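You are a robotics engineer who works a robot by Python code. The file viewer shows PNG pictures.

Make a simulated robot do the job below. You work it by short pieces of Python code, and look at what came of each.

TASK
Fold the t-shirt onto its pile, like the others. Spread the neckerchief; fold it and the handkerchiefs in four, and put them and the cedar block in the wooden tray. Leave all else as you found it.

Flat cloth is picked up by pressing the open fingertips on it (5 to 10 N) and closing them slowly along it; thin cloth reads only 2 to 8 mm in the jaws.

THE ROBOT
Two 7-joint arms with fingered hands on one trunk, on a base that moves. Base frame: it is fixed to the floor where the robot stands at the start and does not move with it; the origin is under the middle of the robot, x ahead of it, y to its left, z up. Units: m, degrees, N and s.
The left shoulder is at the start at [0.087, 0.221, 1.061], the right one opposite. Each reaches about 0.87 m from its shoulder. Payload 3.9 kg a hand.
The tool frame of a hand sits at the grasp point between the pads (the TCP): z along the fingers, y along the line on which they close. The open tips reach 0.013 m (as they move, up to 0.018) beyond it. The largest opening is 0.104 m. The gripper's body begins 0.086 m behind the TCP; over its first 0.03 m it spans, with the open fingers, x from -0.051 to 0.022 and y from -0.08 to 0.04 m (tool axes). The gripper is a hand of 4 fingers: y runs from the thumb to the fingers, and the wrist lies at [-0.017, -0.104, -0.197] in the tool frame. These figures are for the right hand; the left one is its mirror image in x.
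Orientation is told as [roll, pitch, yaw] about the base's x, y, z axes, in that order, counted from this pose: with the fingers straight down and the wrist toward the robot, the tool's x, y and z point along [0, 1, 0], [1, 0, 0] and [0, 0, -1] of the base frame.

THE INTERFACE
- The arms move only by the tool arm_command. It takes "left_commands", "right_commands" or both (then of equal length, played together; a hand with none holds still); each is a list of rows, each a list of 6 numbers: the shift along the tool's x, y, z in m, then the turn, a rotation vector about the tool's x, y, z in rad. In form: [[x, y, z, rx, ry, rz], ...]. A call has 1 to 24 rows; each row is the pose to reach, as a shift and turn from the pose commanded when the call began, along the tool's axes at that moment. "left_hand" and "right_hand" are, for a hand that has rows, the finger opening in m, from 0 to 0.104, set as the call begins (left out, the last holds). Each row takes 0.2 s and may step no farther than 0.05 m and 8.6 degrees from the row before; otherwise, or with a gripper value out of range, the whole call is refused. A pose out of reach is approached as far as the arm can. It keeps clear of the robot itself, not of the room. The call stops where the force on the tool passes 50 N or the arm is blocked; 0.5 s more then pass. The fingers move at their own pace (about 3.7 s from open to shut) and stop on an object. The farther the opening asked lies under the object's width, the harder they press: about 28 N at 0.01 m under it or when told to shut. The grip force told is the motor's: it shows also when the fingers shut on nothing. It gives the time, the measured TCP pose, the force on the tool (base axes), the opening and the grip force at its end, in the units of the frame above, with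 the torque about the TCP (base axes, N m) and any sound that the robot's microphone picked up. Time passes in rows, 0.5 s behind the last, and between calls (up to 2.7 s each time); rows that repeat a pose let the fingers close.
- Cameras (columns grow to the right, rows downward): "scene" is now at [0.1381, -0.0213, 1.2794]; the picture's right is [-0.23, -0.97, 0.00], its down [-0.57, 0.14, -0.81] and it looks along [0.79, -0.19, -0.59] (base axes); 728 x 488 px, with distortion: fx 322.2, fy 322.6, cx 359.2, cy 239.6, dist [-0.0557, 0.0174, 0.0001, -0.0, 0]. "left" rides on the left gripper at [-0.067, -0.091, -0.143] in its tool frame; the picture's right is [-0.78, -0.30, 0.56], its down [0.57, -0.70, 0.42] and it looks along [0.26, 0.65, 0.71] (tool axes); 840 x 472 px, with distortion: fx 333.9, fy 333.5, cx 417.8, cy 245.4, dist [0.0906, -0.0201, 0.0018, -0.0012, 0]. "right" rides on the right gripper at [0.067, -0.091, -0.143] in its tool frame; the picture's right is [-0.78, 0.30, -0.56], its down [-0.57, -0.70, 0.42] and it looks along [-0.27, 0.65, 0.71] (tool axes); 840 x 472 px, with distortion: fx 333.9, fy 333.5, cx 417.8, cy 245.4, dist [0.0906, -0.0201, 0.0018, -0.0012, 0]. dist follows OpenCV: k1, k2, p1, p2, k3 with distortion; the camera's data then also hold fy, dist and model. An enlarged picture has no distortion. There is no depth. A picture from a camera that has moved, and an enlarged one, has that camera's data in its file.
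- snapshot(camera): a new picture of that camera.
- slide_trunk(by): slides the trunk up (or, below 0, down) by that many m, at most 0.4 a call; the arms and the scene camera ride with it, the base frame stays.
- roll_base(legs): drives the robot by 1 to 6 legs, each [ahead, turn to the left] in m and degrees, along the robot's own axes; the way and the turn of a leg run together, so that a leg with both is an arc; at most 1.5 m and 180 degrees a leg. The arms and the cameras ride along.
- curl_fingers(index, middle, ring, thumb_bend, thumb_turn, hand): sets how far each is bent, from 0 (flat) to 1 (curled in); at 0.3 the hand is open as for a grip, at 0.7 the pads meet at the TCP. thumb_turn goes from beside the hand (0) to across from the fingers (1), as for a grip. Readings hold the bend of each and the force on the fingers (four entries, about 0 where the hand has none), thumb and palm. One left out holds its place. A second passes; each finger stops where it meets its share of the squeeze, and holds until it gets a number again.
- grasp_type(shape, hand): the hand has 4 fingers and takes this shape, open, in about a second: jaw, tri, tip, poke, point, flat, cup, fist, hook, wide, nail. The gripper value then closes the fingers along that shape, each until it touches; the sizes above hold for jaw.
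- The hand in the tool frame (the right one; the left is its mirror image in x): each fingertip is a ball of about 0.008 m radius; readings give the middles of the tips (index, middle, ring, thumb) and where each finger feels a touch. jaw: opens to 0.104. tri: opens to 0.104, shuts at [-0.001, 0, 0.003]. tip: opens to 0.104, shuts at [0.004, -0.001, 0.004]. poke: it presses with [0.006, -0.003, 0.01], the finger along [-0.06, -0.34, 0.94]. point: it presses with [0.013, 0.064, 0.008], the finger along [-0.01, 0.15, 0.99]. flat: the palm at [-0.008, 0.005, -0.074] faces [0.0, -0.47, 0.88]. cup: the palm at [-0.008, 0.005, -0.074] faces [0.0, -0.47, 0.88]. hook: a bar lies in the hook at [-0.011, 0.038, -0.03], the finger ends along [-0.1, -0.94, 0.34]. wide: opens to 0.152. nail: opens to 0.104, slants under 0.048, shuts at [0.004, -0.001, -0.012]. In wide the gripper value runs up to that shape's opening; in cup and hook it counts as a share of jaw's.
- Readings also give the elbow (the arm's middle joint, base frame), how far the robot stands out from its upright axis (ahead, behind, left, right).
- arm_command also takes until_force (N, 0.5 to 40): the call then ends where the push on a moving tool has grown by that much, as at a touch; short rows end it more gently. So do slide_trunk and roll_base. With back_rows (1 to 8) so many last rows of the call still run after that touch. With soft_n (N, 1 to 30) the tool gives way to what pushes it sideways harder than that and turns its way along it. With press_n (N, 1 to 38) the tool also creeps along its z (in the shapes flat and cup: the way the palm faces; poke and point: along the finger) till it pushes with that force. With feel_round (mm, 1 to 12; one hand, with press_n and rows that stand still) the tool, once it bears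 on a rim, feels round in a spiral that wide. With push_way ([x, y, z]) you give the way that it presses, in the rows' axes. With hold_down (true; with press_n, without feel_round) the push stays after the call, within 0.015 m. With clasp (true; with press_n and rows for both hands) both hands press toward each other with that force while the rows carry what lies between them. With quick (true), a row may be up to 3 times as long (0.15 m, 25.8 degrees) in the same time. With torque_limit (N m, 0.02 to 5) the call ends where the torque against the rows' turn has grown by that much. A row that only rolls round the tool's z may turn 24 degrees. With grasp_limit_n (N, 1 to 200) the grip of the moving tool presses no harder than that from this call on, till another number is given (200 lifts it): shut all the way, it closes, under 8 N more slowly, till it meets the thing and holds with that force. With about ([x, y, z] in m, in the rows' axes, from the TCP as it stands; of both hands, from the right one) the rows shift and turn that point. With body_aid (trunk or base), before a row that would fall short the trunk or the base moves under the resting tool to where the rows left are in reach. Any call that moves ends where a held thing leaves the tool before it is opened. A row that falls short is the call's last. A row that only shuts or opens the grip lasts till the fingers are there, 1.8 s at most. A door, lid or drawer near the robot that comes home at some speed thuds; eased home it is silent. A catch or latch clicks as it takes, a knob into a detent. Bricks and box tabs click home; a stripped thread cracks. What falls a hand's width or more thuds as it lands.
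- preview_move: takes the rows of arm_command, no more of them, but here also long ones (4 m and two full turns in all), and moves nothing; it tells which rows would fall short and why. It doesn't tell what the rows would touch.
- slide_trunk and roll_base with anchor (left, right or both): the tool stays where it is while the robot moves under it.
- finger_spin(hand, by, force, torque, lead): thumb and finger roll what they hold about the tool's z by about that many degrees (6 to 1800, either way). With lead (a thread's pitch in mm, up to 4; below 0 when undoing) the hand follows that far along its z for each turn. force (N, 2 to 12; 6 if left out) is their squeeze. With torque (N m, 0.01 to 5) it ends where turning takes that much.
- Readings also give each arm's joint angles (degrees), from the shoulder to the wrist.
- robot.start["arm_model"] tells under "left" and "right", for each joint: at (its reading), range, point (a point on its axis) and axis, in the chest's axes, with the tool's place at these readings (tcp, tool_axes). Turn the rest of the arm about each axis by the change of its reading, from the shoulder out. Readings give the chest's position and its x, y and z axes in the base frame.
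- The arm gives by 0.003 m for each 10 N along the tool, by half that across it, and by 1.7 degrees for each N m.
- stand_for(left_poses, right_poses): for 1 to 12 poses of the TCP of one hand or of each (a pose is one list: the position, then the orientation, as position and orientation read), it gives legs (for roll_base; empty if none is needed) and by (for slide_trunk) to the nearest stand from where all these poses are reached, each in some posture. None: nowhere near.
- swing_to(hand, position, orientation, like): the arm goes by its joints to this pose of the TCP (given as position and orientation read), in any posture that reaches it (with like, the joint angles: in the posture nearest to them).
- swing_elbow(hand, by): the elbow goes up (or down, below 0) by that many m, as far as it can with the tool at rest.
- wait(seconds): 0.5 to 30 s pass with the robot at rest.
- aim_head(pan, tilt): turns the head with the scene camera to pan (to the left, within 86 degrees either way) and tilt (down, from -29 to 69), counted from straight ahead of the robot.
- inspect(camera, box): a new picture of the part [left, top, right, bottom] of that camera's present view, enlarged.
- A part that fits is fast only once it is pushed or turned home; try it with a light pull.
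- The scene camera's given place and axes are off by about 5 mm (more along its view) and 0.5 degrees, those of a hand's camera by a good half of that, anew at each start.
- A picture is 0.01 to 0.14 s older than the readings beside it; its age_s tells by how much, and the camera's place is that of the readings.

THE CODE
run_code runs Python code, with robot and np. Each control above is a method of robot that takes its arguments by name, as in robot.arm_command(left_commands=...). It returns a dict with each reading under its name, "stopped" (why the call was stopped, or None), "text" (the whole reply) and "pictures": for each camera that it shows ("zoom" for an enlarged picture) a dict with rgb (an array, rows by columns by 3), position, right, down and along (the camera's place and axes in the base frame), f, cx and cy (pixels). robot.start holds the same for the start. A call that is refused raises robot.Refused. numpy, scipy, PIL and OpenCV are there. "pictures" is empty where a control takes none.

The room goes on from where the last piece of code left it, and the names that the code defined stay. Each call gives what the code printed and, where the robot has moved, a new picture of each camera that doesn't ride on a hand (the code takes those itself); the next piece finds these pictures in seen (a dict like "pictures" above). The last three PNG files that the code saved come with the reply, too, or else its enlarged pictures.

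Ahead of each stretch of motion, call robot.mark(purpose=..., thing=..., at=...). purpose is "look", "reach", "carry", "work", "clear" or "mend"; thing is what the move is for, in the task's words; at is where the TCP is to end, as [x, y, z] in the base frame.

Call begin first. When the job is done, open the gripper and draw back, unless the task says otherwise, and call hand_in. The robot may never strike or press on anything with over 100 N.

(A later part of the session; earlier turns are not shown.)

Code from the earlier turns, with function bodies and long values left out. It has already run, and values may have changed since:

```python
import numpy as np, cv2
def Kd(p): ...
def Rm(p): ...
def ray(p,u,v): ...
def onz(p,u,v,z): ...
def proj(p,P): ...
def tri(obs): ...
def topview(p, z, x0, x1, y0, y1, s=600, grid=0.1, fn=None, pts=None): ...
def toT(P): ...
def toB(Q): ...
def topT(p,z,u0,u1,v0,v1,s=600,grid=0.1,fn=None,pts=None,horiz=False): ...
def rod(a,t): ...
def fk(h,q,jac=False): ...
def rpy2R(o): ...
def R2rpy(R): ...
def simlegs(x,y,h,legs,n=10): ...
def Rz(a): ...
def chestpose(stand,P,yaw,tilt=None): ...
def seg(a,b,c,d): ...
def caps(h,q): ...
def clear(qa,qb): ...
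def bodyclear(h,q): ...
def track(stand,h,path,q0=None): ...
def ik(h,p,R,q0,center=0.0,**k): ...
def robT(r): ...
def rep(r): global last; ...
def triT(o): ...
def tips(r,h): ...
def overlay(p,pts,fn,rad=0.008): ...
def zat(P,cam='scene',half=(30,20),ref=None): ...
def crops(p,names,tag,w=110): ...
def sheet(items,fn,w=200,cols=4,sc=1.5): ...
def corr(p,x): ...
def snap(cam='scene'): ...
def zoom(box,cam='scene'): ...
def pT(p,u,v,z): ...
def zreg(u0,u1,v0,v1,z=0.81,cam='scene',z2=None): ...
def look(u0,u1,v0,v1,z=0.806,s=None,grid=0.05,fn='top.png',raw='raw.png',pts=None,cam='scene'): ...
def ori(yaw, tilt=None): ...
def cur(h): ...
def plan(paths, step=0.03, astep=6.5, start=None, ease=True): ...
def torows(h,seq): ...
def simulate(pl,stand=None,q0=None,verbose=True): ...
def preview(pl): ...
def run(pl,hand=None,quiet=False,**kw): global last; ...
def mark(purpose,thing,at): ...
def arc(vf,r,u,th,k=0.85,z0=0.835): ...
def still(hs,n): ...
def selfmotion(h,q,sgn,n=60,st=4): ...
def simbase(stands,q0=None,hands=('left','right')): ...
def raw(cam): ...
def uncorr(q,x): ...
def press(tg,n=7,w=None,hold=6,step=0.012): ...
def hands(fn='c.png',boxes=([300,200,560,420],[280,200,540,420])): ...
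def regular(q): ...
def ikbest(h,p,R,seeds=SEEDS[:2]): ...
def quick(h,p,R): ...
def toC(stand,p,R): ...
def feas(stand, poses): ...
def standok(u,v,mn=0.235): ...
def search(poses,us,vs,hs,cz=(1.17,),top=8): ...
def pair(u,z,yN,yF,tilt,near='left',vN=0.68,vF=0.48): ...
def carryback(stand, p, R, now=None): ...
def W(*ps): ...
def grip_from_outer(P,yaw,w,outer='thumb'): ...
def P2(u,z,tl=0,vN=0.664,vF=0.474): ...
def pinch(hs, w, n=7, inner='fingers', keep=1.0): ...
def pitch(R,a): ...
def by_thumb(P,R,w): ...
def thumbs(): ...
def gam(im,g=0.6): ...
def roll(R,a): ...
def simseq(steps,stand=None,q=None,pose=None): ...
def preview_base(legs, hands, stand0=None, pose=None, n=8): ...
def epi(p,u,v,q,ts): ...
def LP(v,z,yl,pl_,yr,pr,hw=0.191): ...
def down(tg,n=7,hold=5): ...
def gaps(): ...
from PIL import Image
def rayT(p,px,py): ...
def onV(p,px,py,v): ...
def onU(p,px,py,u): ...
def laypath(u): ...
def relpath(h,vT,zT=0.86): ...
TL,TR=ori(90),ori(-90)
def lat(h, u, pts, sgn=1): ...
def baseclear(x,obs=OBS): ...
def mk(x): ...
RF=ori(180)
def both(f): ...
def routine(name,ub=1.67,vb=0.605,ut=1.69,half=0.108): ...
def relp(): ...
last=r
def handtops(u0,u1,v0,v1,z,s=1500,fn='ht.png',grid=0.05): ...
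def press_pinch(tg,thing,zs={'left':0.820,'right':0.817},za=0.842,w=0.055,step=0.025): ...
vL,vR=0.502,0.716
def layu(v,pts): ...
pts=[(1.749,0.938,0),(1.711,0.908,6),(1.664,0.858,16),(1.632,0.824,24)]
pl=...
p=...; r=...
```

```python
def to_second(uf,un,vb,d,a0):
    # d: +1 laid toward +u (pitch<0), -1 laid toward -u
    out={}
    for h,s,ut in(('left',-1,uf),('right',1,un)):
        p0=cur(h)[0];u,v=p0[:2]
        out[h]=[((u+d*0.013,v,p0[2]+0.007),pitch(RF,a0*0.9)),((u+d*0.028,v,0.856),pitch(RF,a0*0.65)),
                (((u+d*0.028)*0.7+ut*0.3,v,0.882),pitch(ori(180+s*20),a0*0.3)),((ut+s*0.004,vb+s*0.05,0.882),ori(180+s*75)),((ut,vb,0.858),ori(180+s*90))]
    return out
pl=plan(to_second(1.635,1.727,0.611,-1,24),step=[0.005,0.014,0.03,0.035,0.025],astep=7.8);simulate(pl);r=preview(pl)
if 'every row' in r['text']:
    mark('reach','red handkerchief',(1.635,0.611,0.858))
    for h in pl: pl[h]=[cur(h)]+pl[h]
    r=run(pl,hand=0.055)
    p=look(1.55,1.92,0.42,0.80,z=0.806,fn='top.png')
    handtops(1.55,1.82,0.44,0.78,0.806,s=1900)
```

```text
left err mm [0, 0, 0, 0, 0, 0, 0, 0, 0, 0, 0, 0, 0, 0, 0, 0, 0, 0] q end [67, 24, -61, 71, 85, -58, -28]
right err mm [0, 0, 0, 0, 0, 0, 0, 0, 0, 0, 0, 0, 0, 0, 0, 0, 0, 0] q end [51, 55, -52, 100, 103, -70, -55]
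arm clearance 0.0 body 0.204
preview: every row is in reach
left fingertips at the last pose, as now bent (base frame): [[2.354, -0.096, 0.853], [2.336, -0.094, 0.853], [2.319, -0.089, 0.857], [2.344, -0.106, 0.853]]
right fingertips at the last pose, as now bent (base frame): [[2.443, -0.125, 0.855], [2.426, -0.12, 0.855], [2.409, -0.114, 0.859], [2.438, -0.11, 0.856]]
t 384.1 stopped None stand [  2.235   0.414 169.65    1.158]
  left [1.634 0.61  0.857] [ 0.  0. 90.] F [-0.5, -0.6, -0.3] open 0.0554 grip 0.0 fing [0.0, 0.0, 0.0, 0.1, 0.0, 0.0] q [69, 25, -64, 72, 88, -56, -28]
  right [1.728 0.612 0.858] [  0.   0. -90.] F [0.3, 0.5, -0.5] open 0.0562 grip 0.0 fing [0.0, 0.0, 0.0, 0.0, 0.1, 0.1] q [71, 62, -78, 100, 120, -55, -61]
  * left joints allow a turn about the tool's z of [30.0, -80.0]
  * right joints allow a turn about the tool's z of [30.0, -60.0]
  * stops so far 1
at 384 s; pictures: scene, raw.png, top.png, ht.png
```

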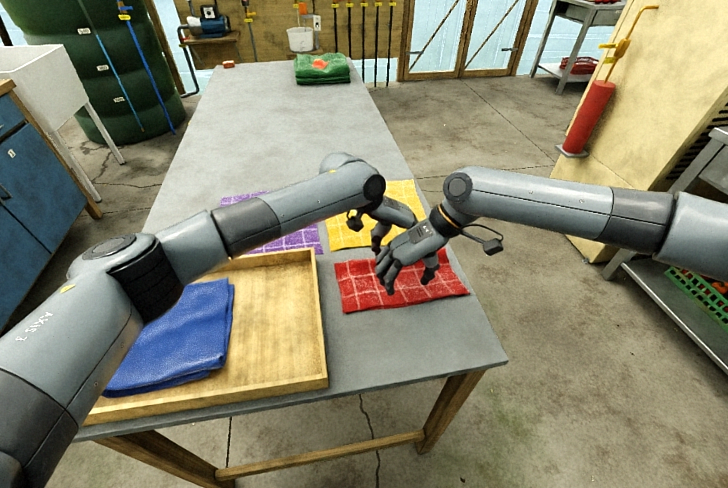

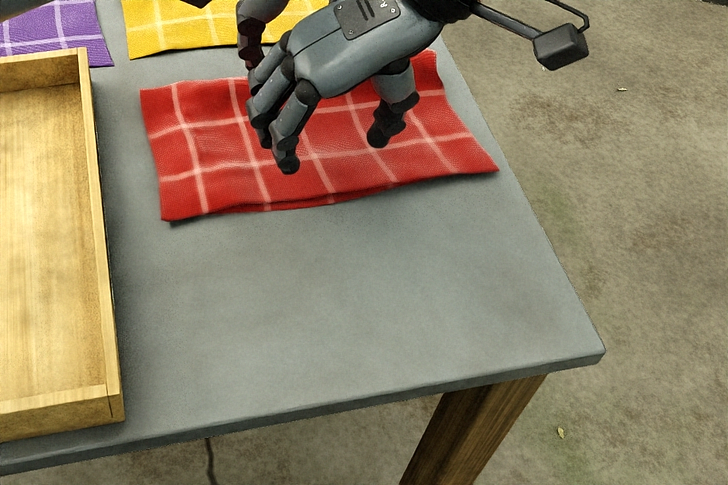

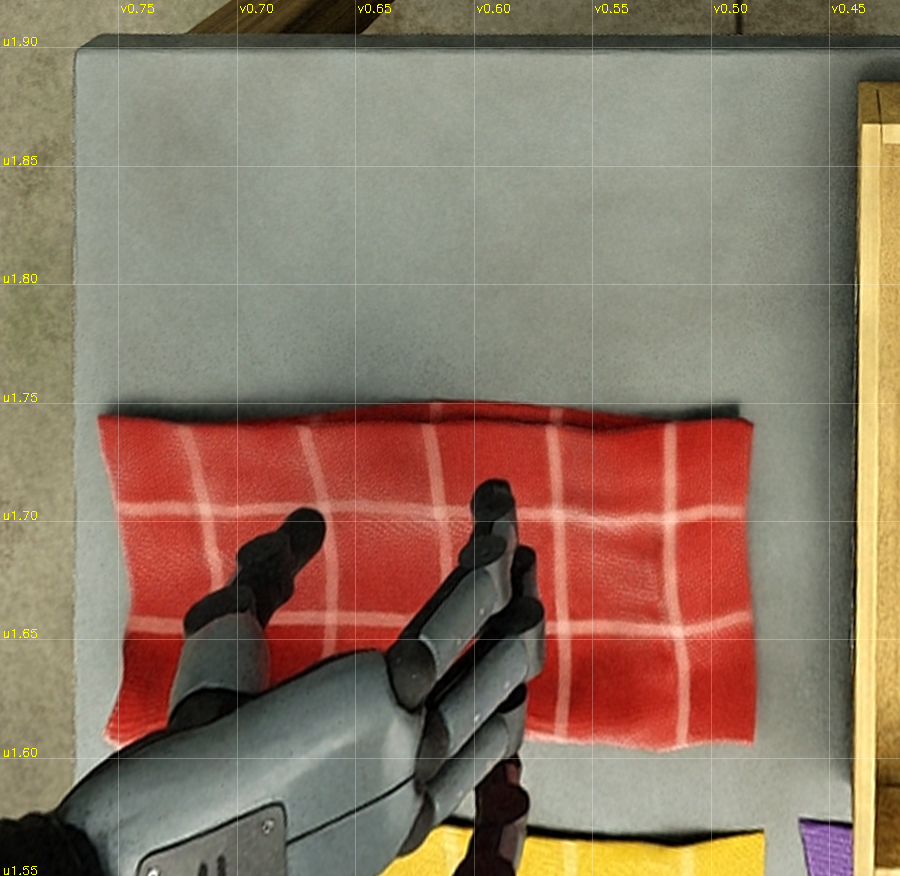

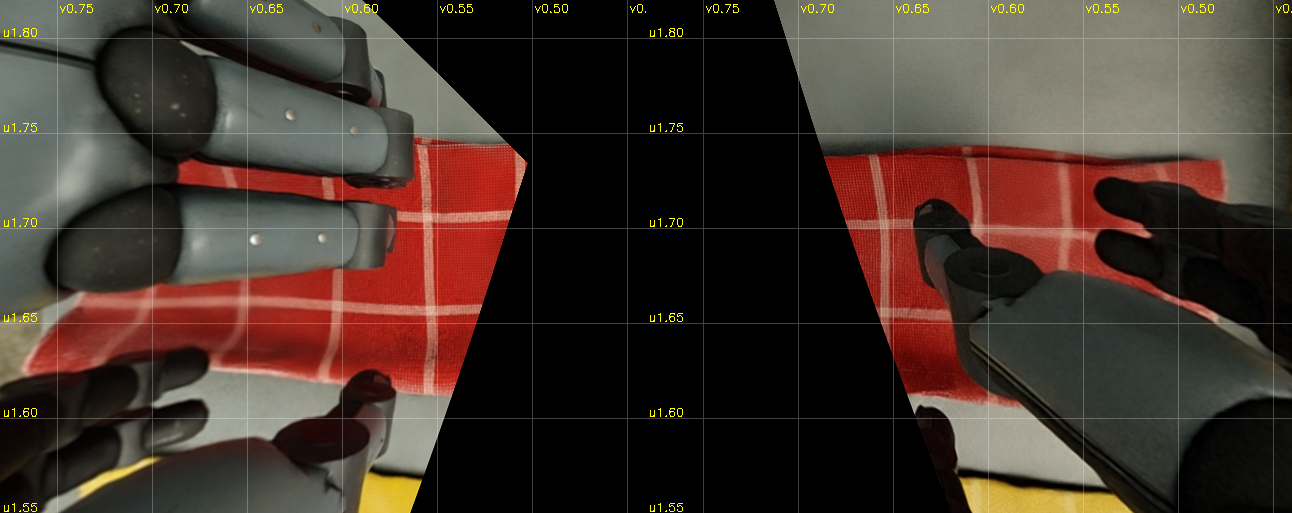

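```python
press_pinch({'left':((1.638,0.609),TL),'right':((1.722,0.611),TR)},'red handkerchief',zs={'left':0.821,'right':0.819})
hands('h.png')
p=look(1.55,1.82,0.44,0.78,z=0.806)
```

```text
preview: every row is in reach
left fingertips at the last pose, as now bent (base frame): [[2.369, -0.069, 0.817], [2.349, -0.062, 0.817], [2.328, -0.056, 0.821], [2.339, -0.135, 0.819]]
right fingertips at the last pose, as now bent (base frame): [[2.431, -0.157, 0.815], [2.411, -0.152, 0.815], [2.39, -0.145, 0.819], [2.441, -0.087, 0.816]]
t 386.5 stopped None stand [  2.235   0.414 169.65    1.158]
  left [1.638 0.61  0.815] [ 0. -0. 90.] F [-2.0, 0.4, 7.2] open 0.0551 grip 0.0 fing [0.0, 0.0, 0.0, 0.1, 0.0, 0.1] q [65, 22, -65, 68, 86, -53, -31]
  right [1.723 0.611 0.812] [ -0.  -0. -90.] F [2.1, 0.7, 8.0] open 0.0554 grip 0.1 fing [0.0, 0.1, 0.0, 0.0, 0.0, 0.0] q [67, 57, -78, 95, 117, -53, -64]
  * left_mean force [-2.1, 0.25, 10.66]
  * right_mean force [2.27, 0.73, 11.17]
  * left joints allow a turn about the tool's z of [30.0, -80.0]
  * right joints allow a turn about the tool's z of [30.0, -60.0]
  * stops so far 1
t 391.5 stopped None stand [  2.235   0.414 169.65    1.158]
  left [1.64  0.61  0.816] [-0. -0. 90.] F [1.6, 0.6, 7.2] open 0.0 grip 28.1 fing [0.0, 0.0, 0.0, 0.0, 0.0, 0.1] q [65, 22, -65, 69, 86, -53, -31]
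  right [1.721 0.61  0.814] [ -1.  -0. -90.] F [-2.2, 0.8, 6.9] open 0.0 grip 28.2 fing [0.1, 0.1, 0.1, 0.0, 0.0, 0.1] q [67, 57, -78, 95, 117, -53, -64]
  * left_mean force [1.69, 0.34, 7.05]
  * right_mean force [-2.05, 0.7, 6.9]
  * left joints allow a turn about the tool's z of [30.0, -80.0]
  * right joints allow a turn about the tool's z of [30.0, -60.0]
  * stops so far 1
   gap left 0.0136
   gap right 0.015
at 392 s; pictures: scene, h.png, raw.png, top.png
```

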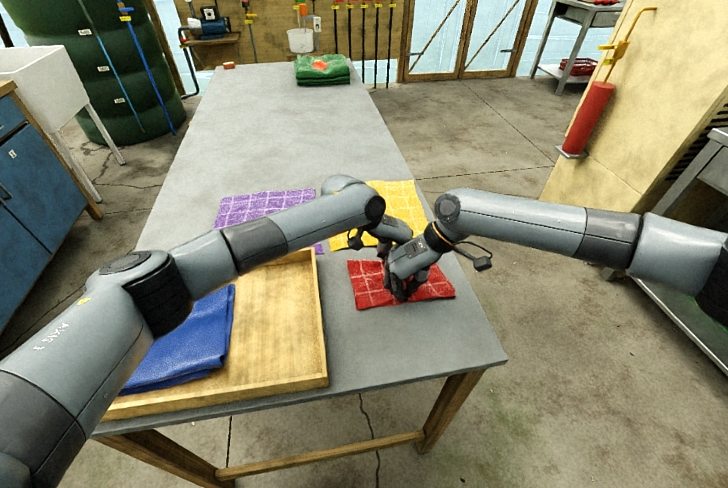

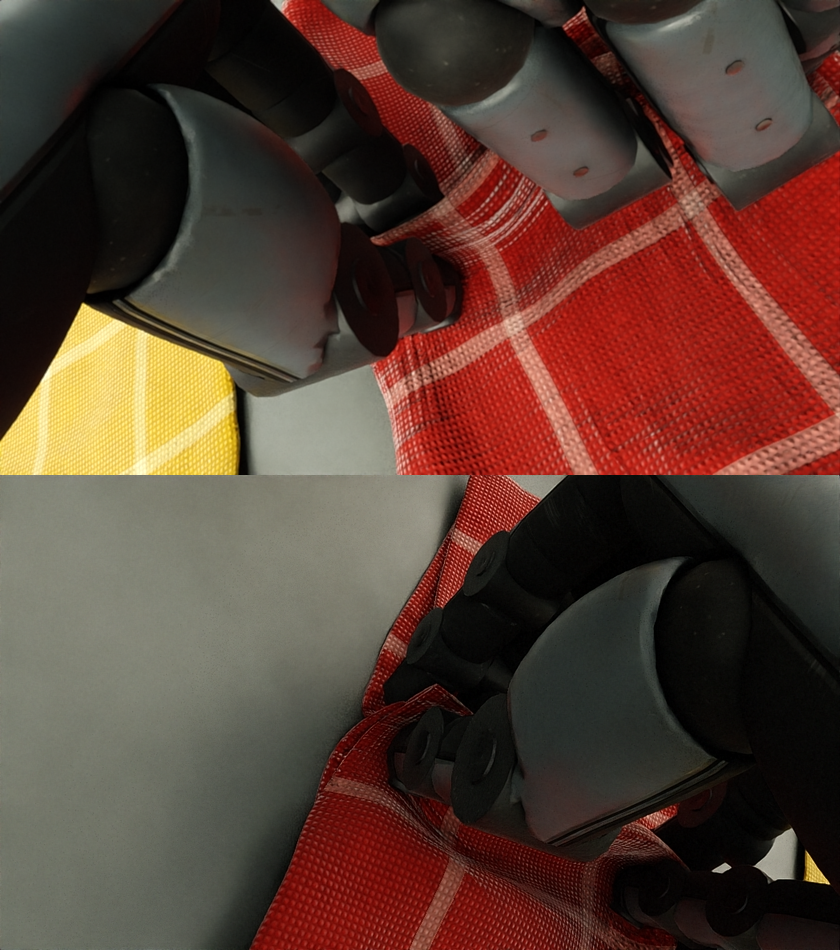

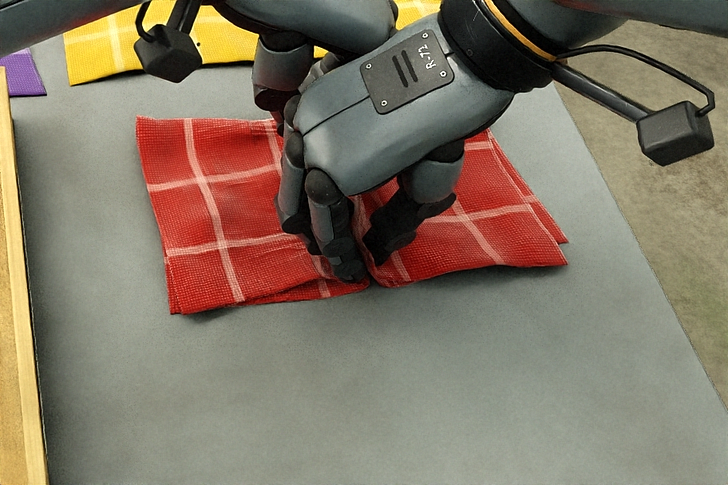

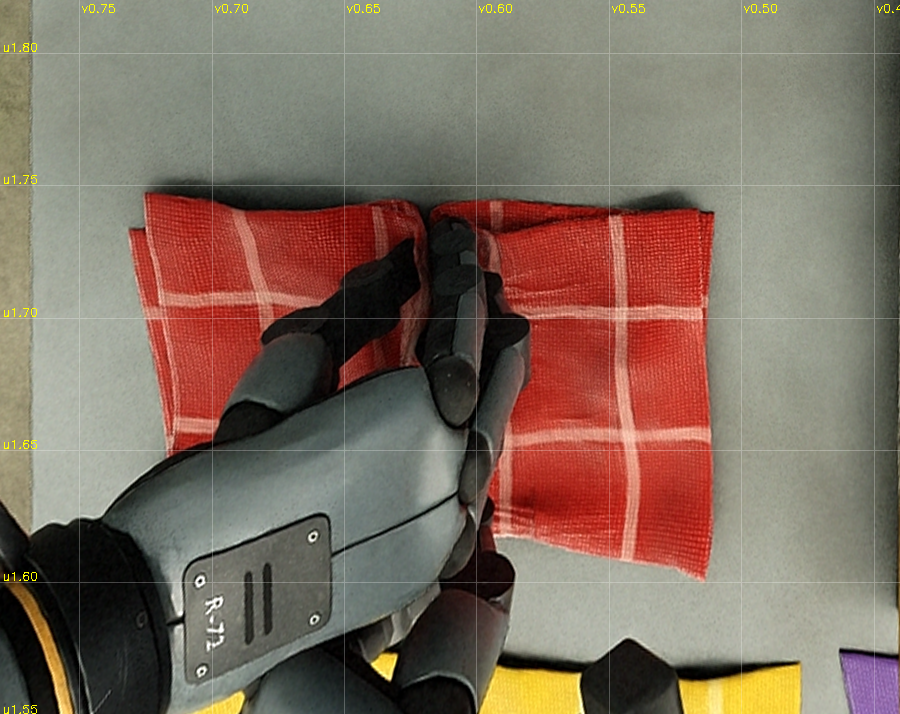

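```python
def lift_carry(uL,dU,vt=0.385,zt=1.0):
    out={}
    for h,ut in(('left',uL),('right',uL+dU)):
        p0,R=cur(h);R=TL if h=='left' else TR
        u0=p0[0] if h=='left' else cur('left')[0][0]+dU
        out[h]=[((u0,p0[1],0.865),R),((u0,p0[1]-0.005,0.96),R),((u0*0.7+ut*0.3,p0[1]-0.05,zt+0.005),R),((ut,vt+0.03,zt+0.005),R),((ut,vt,zt-0.01),R)]
    return out
pl=plan(lift_carry(1.656,0.083),step=[0.013,0.022,0.025,0.028,0.012]);simulate(pl);r=preview(pl)
if 'every row' in r['text']:
    mark('carry','red handkerchief',(1.656,0.385,0.99))
    r=run(pl);gaps()
    hands('h.png')
    p=zreg(1.58,1.88,0.22,0.48,0.8,'scene',1.0);Image.fromarray(p['rgb']).save('raw.png')
```

```text
left err mm [0, 0, 0, 0, 0, 0, 0, 0, 0, 0, 0, 0, 0, 0, 0, 0, 0, 0, 0] q end [59, 66, -46, 106, 106, -69, -32]
right err mm [0, 0, 0, 0, 0, 0, 0, 0, 0, 0, 0, 0, 0, 0, 0, 0, 0, 0, 0] q end [76, 36, -60, 102, 99, -66, -23]
arm clearance -0.008 body 0.199
preview: every row is in reach
left fingertips at the last pose, as now bent (base frame): [[2.31, -0.317, 0.981], [2.293, -0.313, 0.981], [2.274, -0.311, 0.986], [2.299, -0.329, 0.983]]
right fingertips at the last pose, as now bent (base frame): [[2.388, -0.349, 0.981], [2.371, -0.344, 0.981], [2.355, -0.335, 0.983], [2.385, -0.332, 0.982]]
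t 395.8 stopped None stand [  2.235   0.414 169.65    1.156]
  left [1.656 0.385 0.986] [ 0.  0. 90.] F [3.1, -0.2, 0.1] open 0.0 grip 28.3 fing [0.0, 0.1, 0.0, 0.0, 0.0, 0.0] q [58, 65, -45, 106, 105, -70, -31]
  right [1.739 0.386 0.986] [  1.   0. -90.] F [-2.7, 0.3, -0.3] open 0.0 grip 27.9 fing [0.0, 0.0, 0.1, 0.0, 0.0, 0.1] q [90, 41, -76, 102, 113, -54, -27]
  * left joints allow a turn about the tool's z of [120.0, -80.0]
  * right joints allow a turn about the tool's z of [140.0, -70.0]
  * stops so far 1
   gap left 0.0136 28.3
   gap right 0.0149 27.9
at 396 s; pictures: scene, h.png, raw.png
```

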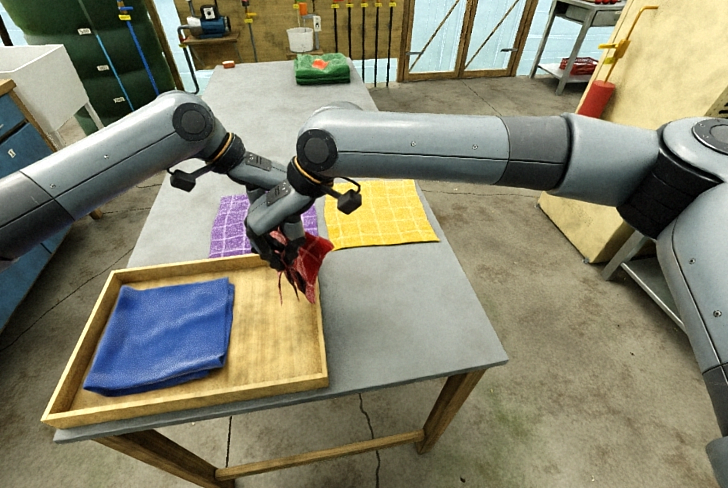

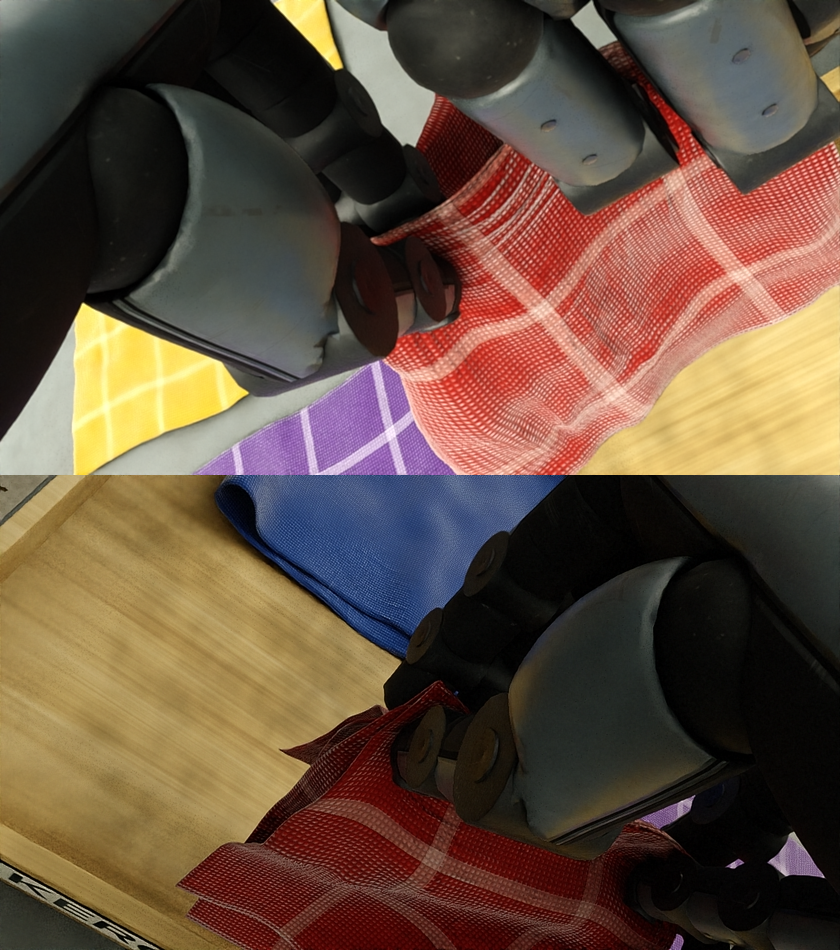

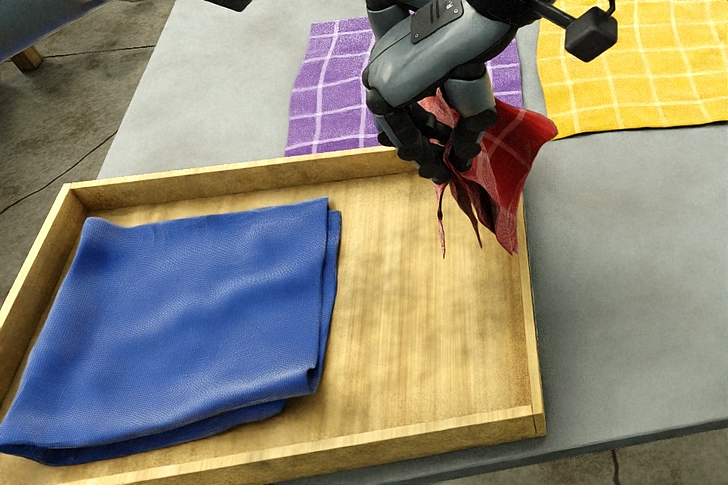

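```python
p=zreg(1.62,1.76,0.30,0.48,0.85,'scene',1.0);Image.fromarray(p['rgb']).save('raw.png')
pl_=snap('left');pr=snap('right')
for nm,(x,y) in [('lead far edge',(400,385)),('lead far edge2',(430,440)),('lead far edge3',(465,470))]:
    print(nm,[onU(pl_,x,y,u).round(3) for u in (1.625,1.635,1.645)])
for nm,(x,y) in [('lead bottom',(580,470)),('lead bottom',(680,380)),('lead bottom',(800,305))]:
    print(nm,[pT(pl_,x,y,z).round(3) for z in (0.87,0.89,0.91)])
```

```text
lead far edge [array([1.625, 0.36 , 0.974]), array([1.635, 0.353, 0.99 ]), array([1.645, 0.346, 1.006])]
lead far edge2 [array([1.625, 0.334, 0.96 ]), array([1.635, 0.33 , 0.977]), array([1.645, 0.326, 0.994])]
lead far edge3 [array([1.625, 0.32 , 0.933]), array([1.635, 0.317, 0.953]), array([1.645, 0.315, 0.973])]
lead bottom [array([1.666, 0.304, 0.87 ]), array([1.671, 0.303, 0.89 ]), array([1.675, 0.303, 0.91 ])]
lead bottom [array([1.742, 0.324, 0.87 ]), array([1.741, 0.321, 0.89 ]), array([1.739, 0.319, 0.91 ])]
lead bottom [array([1.811, 0.333, 0.87 ]), array([1.804, 0.33 , 0.89 ]), array([1.798, 0.327, 0.91 ])]
at 396 s; pictures: raw.png
```

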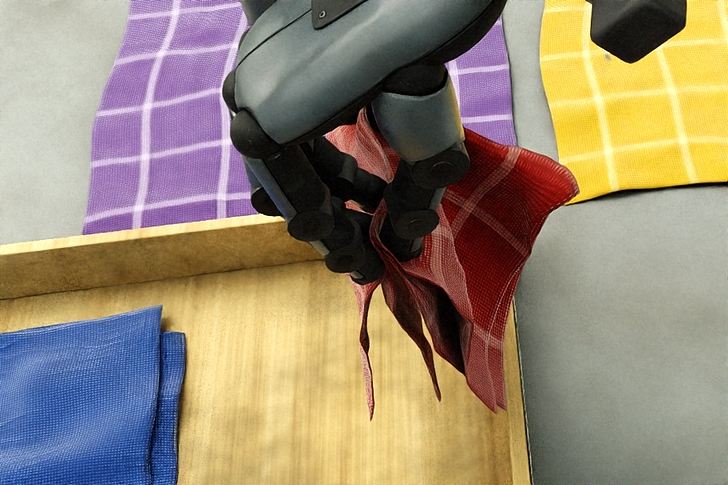

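```python
uA,uB=1.657,1.7385
def latp(pts,uA=uA,uB=uB): return {'left':lat('left',uA,pts,-1),'right':lat('right',uB,pts,-1)}
pl=plan(latp([(0.47,0.995,10),(0.535,0.975,20),(0.545,0.945,25)]),step=[0.028,0.025,0.015],astep=5);simulate(pl);r=preview(pl)
if 'every row' in r['text']:
    mark('mend','red handkerchief',(uA,0.545,0.945))
    r=run(pl);gaps()
    hands('h.png')
    p=zreg(1.60,1.80,0.38,0.68,0.8,'scene',0.97);Image.fromarray(p['rgb']).save('raw.png')
```

```text
left err mm [0, 0, 0, 0, 0, 0, 0, 0] q end [44, 37, -34, 98, 91, -57, -36]
right err mm [0, 0, 0, 0, 0, 0, 0, 0] q end [87, 50, -78, 107, 101, -73, -28]
arm clearance -0.009 body 0.212
preview: every row is in reach
left fingertips at the last pose, as now bent (base frame): [[2.357, -0.163, 0.942], [2.339, -0.159, 0.941], [2.321, -0.158, 0.945], [2.346, -0.174, 0.938]]
right fingertips at the last pose, as now bent (base frame): [[2.435, -0.194, 0.939], [2.417, -0.189, 0.937], [2.401, -0.181, 0.943], [2.43, -0.18, 0.946]]
t 398.4 stopped None stand [  2.235   0.414 169.65    1.156]
  left [1.656 0.545 0.944] [  0. -25.  90.] F [2.2, -0.3, 0.0] open 0.0 grip 28.2 fing [0.0, 0.0, 0.0, 0.0, 0.0, 0.1] q [51, 46, -46, 99, 101, -47, -37]
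  right [1.739 0.546 0.944] [  0.  25. -90.] F [-2.1, 0.5, -1.0] open 0.0 grip 28.4 fing [0.0, 0.0, 0.0, 0.0, 0.0, 0.0] q [94, 51, -86, 107, 106, -68, -28]
  * left joints allow a turn about the tool's z of [120.0, -80.0]
  * right joints allow a turn about the tool's z of [160.0, -70.0]
  * stops so far 1
   gap left 0.0136 28.2
   gap right 0.0134 28.4
at 400 s; pictures: scene, h.png, raw.png
```

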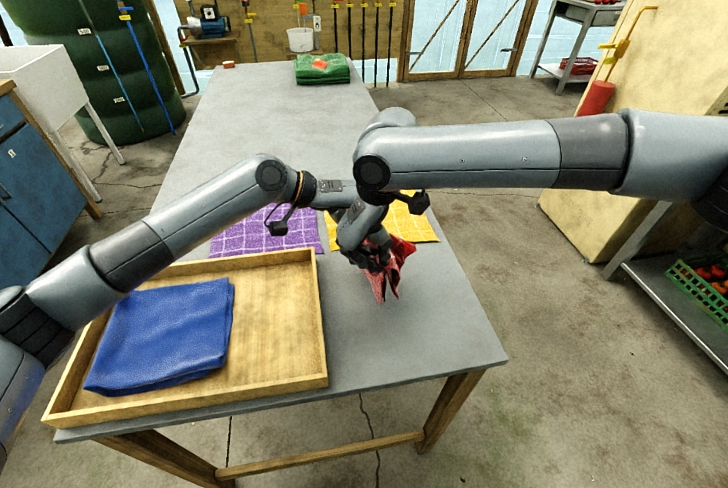

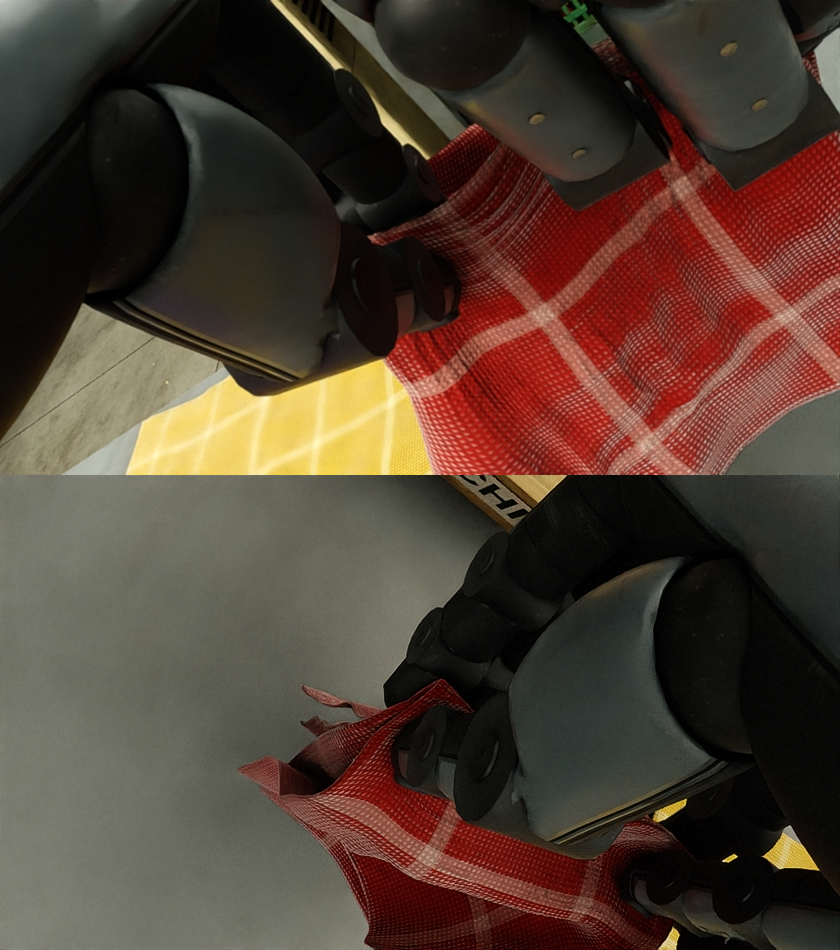

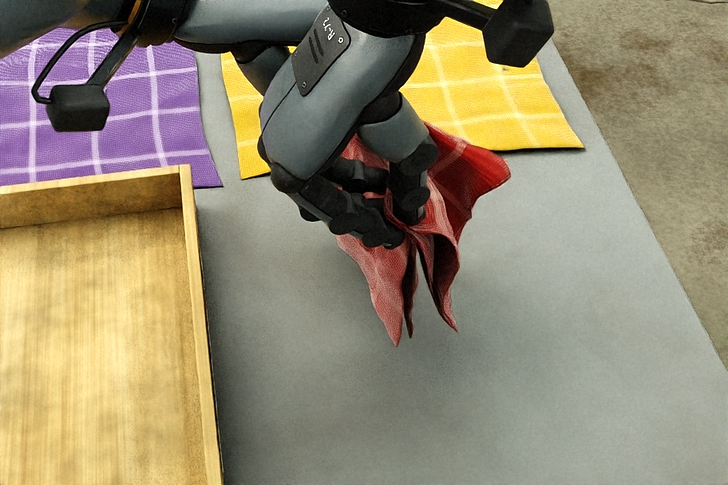

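```python
pl=plan(latp([(0.51,0.912,26),(0.46,0.893,27),(0.40,0.885,27),(0.335,0.864,26),(0.283,0.839,25)]),step=[0.016,0.018,0.02,0.02,0.014],astep=5);simulate(pl);r=preview(pl)
if 'every row' in r['text']:
    mark('carry','red handkerchief',(uA,0.283,0.839))
    r=run(pl);gaps()
    hands('h.png')
    p=look(1.55,1.90,0.15,0.50,z=0.815)
```

```text
left err mm [0, 0, 0, 0, 0, 0, 0, 0, 0, 0, 0, 0, 0, 0, 0, 0, 0] q end [17, 49, -10, 91, 109, -75, -70]
right err mm [0, 0, 0, 0, 0, 0, 0, 0, 0, 0, 0, 0, 0, 0, 0, 0, 0] q end [87, 0, -83, 67, 90, -67, -17]
arm clearance -0.009 body 0.178
preview: every row is in reach
left fingertips at the last pose, as now bent (base frame): [[2.282, -0.414, 0.837], [2.264, -0.409, 0.837], [2.246, -0.409, 0.84], [2.27, -0.424, 0.833]]
right fingertips at the last pose, as now bent (base frame): [[2.359, -0.446, 0.833], [2.342, -0.441, 0.832], [2.325, -0.433, 0.838], [2.355, -0.433, 0.841]]
t 403.4 stopped None stand [  2.235   0.414 169.65    1.156]
  left [1.656 0.282 0.84 ] [ -0. -25.  90.] F [0.9, -0.3, 0.0] open 0.0 grip 28.1 fing [0.0, 0.0, 0.1, 0.1, 0.0, 0.0] q [24, 62, -26, 90, 125, -65, -76]
  right [1.738 0.282 0.839] [ -0.  25. -90.] F [-0.8, 0.2, -0.4] open 0.0 grip 27.7 fing [0.0, 0.0, 0.0, 0.0, 0.0, 0.0] q [92, 0, -89, 67, 97, -63, -18]
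  * left joints allow a turn about the tool's z of [110.0, -40.0]
  * right joints allow a turn about the tool's z of [70.0, -20.0]
  * stops so far 1
   gap left 0.0136 28.1
   gap right 0.0134 27.7
at 403 s; pictures: scene, h.png, raw.png, top.png
```

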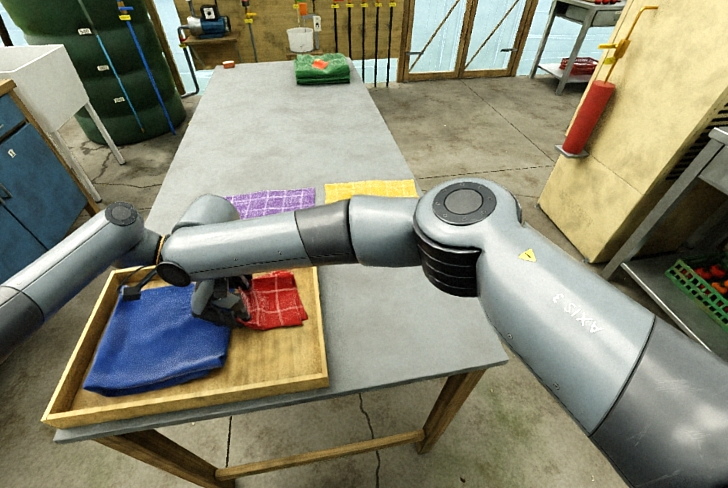

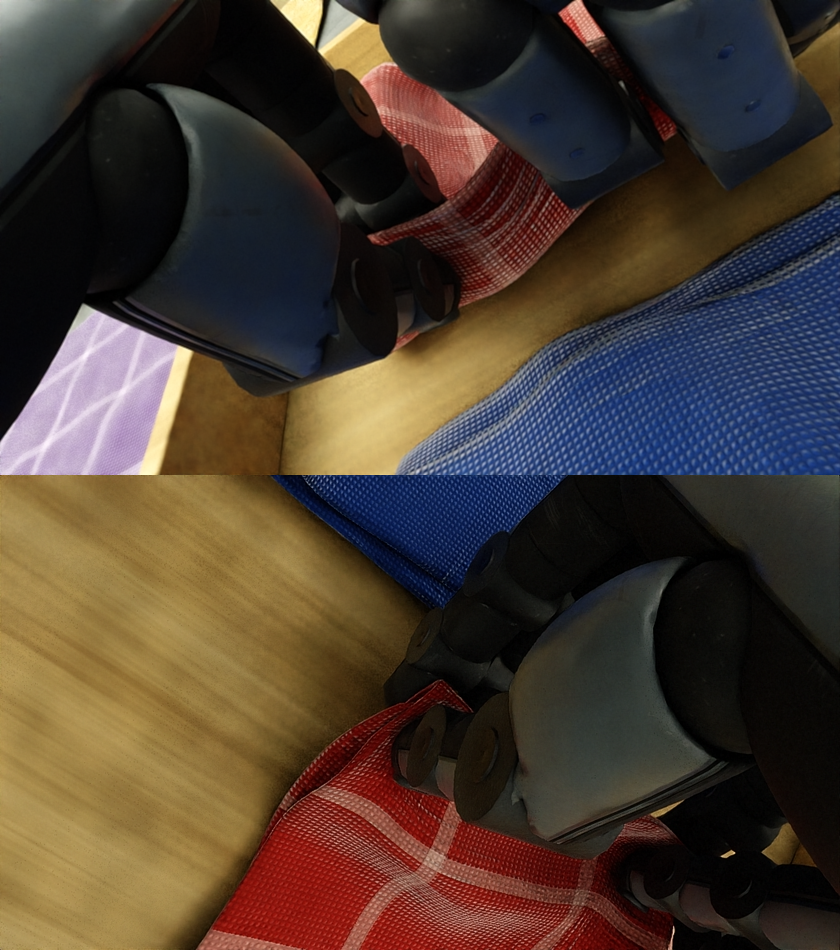

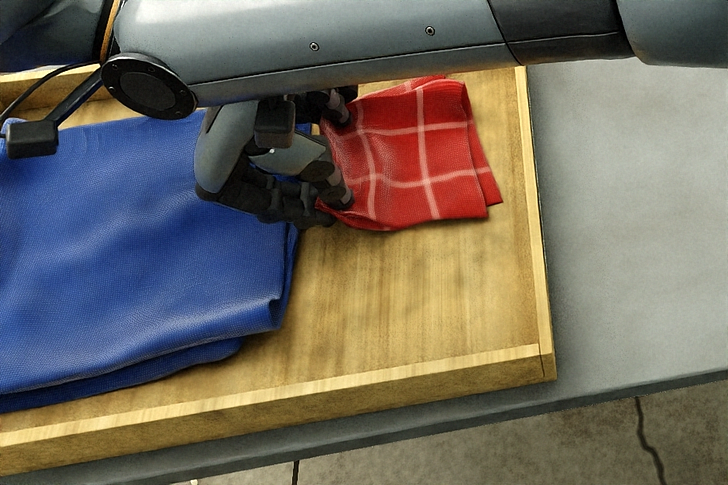

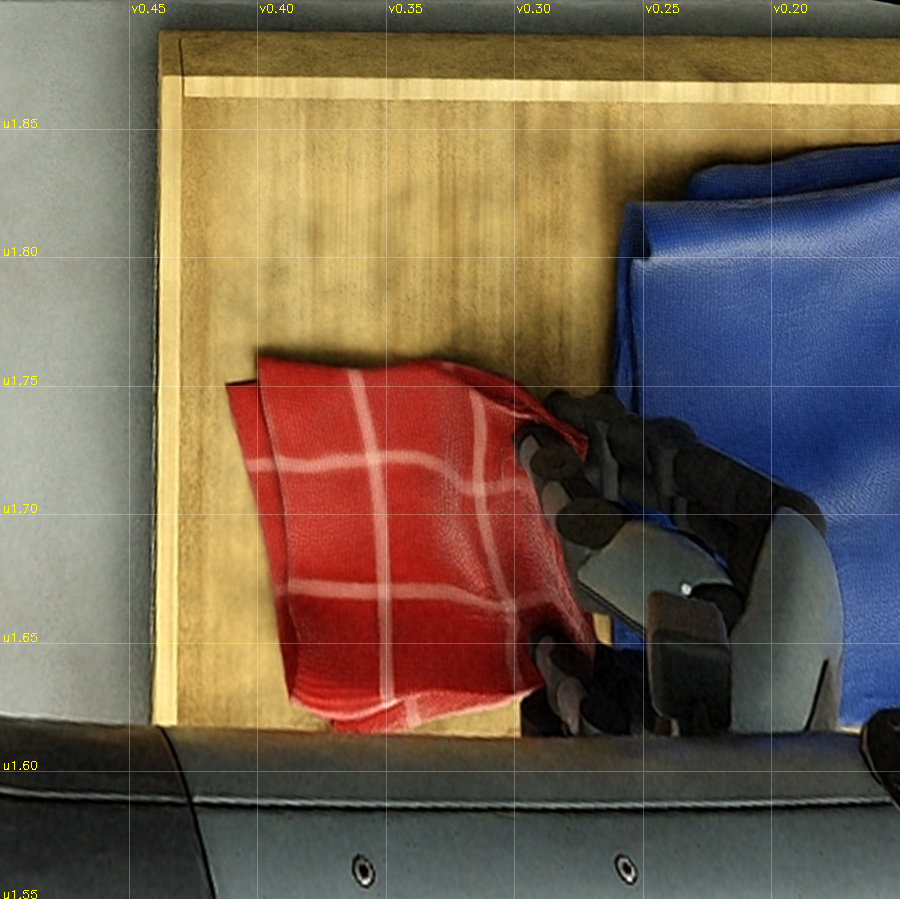

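```python
s0=robT(last);legsY=[[0.066,2.0]];sN=np.r_[simlegs(*s0[:3],legsY,n=6)[-1],s0[3]];print(sN,baseclear(sN))
RY=ori(176.5)
hov={'left':(np.array([1.426,0.507,0.895]),RY),'right':(np.array([1.44,0.72,0.895]),RY)}
pre={h:carryback(sN,*hov[h],now=s0) for h in hov};print({h:pre[h][0].round(3) for h in pre})
def release_to(pre,z1=None):
    pL,pR=cur('left')[0],cur('right')[0];v,z=pL[1],pL[2]
    L=lat('left',pL[0],[(v-0.002,z+0.010,23),(v-0.008,z+0.04,16)],-1);R=lat('right',pR[0],[(v-0.002,z+0.010,23),(v-0.008,z+0.04,16)],-1)
    eL,eR=pre['left'][0],pre['right'][0];zz=max(0.925,z+0.07)
    a=np.r_[pL[0]*0.9+eL[0]*0.1,v*0.85+eL[1]*0.15-0.01,zz];b=np.r_[pR[0]*0.9+eR[0]*0.1,v*0.85+eL[1]*0.15+0.06,zz]
    c=np.r_[pL[0]*0.45+eL[0]*0.55,v*0.4+eL[1]*0.6,zz];d=np.r_[pR[0]*0.45+eR[0]*0.55,v*0.4+eL[1]*0.6+0.19,zz]
    return {'left':L+[(a,ori(98)),(c,ori(140)),pre['left']],'right':R+[(b,ori(-98)),(d,ori(-140)),pre['right']]}
pl=plan(release_to(pre),step=[0.004,0.014,0.035,0.045,0.04],astep=7.8);simulate(pl);r=preview(pl)
if 'every row' in r['text']:
    mark('clear','red handkerchief',pre['left'][0])
    for h in pl: pl[h]=[cur(h)]+pl[h]
    r=run(pl,hand=0.055)
    p=look(1.55,1.90,0.0,0.50,z=0.815)
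```

```text
[  2.17019978   0.42465097 171.65         1.1563    ] 0.040257199455690104
{'left': array([1.494, 0.522, 0.895]), 'right': array([1.516, 0.735, 0.895])}
left err mm [0, 0, 0, 0, 0, 0, 0, 0, 0, 0, 0, 0, 0, 0, 0, 0, 0, 0, 0, 0, 0] q end [74, 26, -73, 65, 46, -64, 68]
right err mm [0, 0, 0, 0, 0, 0, 0, 0, 0, 0, 0, 0, 0, 0, 0, 0, 0, 0, 0, 0, 0] q end [65, 44, -62, 70, 54, -55, 40]
arm clearance -0.008 body 0.179
preview: every row is in reach
left fingertips at the last pose, as now bent (base frame): [[2.187, -0.133, 0.889], [2.181, -0.15, 0.889], [2.177, -0.168, 0.894], [2.197, -0.146, 0.891]]
right fingertips at the last pose, as now bent (base frame): [[2.263, 0.052, 0.89], [2.269, 0.069, 0.889], [2.281, 0.084, 0.893], [2.279, 0.054, 0.892]]
t 409.8 stopped None stand [  2.235   0.414 169.65    1.157]
  left [1.495 0.523 0.894] [  0.   0. 175.] F [-0.3, 0.1, -0.1] open 0.0554 grip 0.1 fing [0.0, 0.0, 0.1, 0.0, 0.1, 0.0] q [69, 22, -63, 63, 38, -69, 62]
  right [1.517 0.735 0.893] [  0.   0. 174.] F [0.3, 0.2, -0.3] open 0.0536 grip 0.1 fing [0.0, 0.0, 0.0, 0.0, 0.0, 0.0] q [80, 49, -90, 73, 68, -43, 50]
  * left joints allow a turn about the tool's z of [70.0, -40.0]
  * right joints allow a turn about the tool's z of [40.0, -50.0]
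  * stops so far 1
at 410 s; pictures: scene, raw.png, top.png
```

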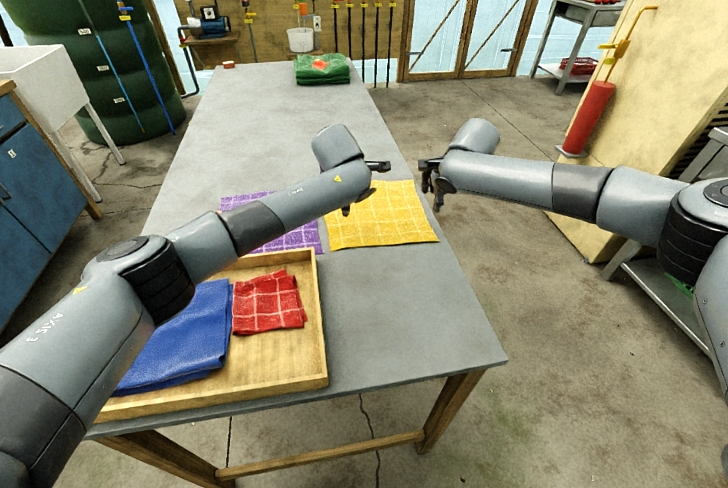

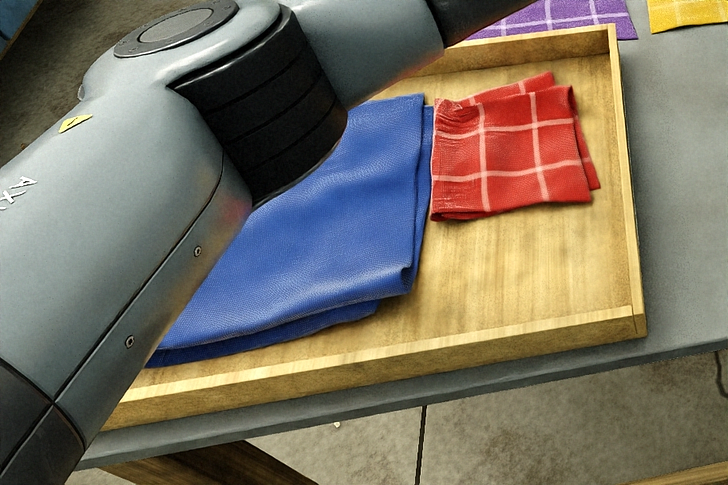

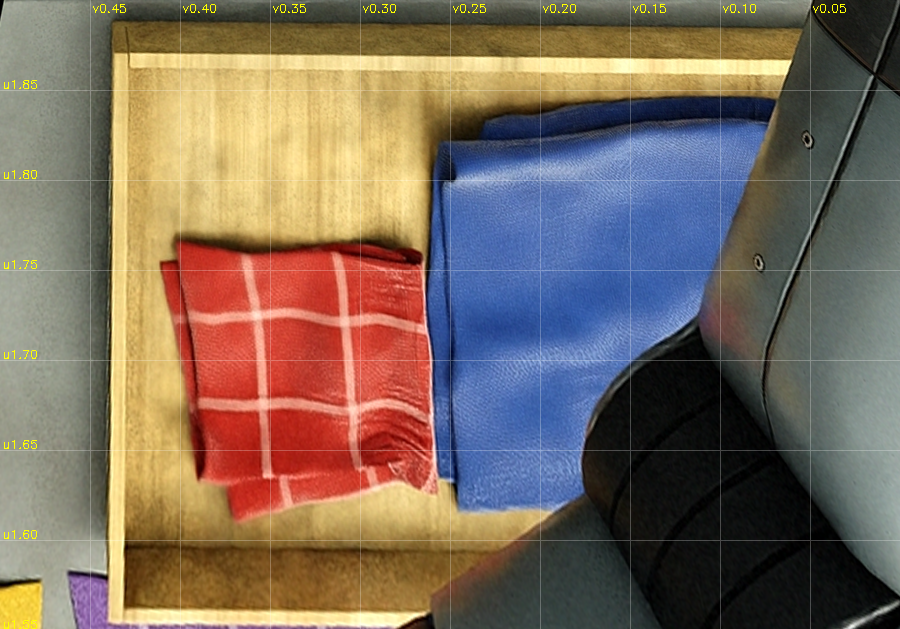

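```python
mark('reach','yellow handkerchief',(1.426,0.507,0.895))
r=robot.roll_base(legs=legsY);rep(r);last=r
p=look(1.25,1.62,0.42,0.80,z=0.803)
handtops(1.25,1.62,0.42,0.80,0.803,s=1700)
```

```text
t 411.4 stopped None stand [  2.169   0.426 171.75    1.157]
  left [1.421 0.507 0.89 ] [  0.   0. 177.] F [-1.3, 0.5, 0.0] open 0.0554 grip 0.0 fing [0.0, 0.1, 0.0, 0.0, 0.0, 0.0] q [69, 22, -63, 63, 38, -68, 62]
  right [1.437 0.721 0.889] [  0.   1. 176.] F [-0.1, 0.5, -0.5] open 0.0536 grip 0.1 fing [0.1, 0.0, 0.0, 0.0, 0.0, 0.1] q [80, 49, -90, 73, 68, -43, 50]
  * stops so far 1
at 411 s; pictures: scene, raw.png, top.png, ht.png
```

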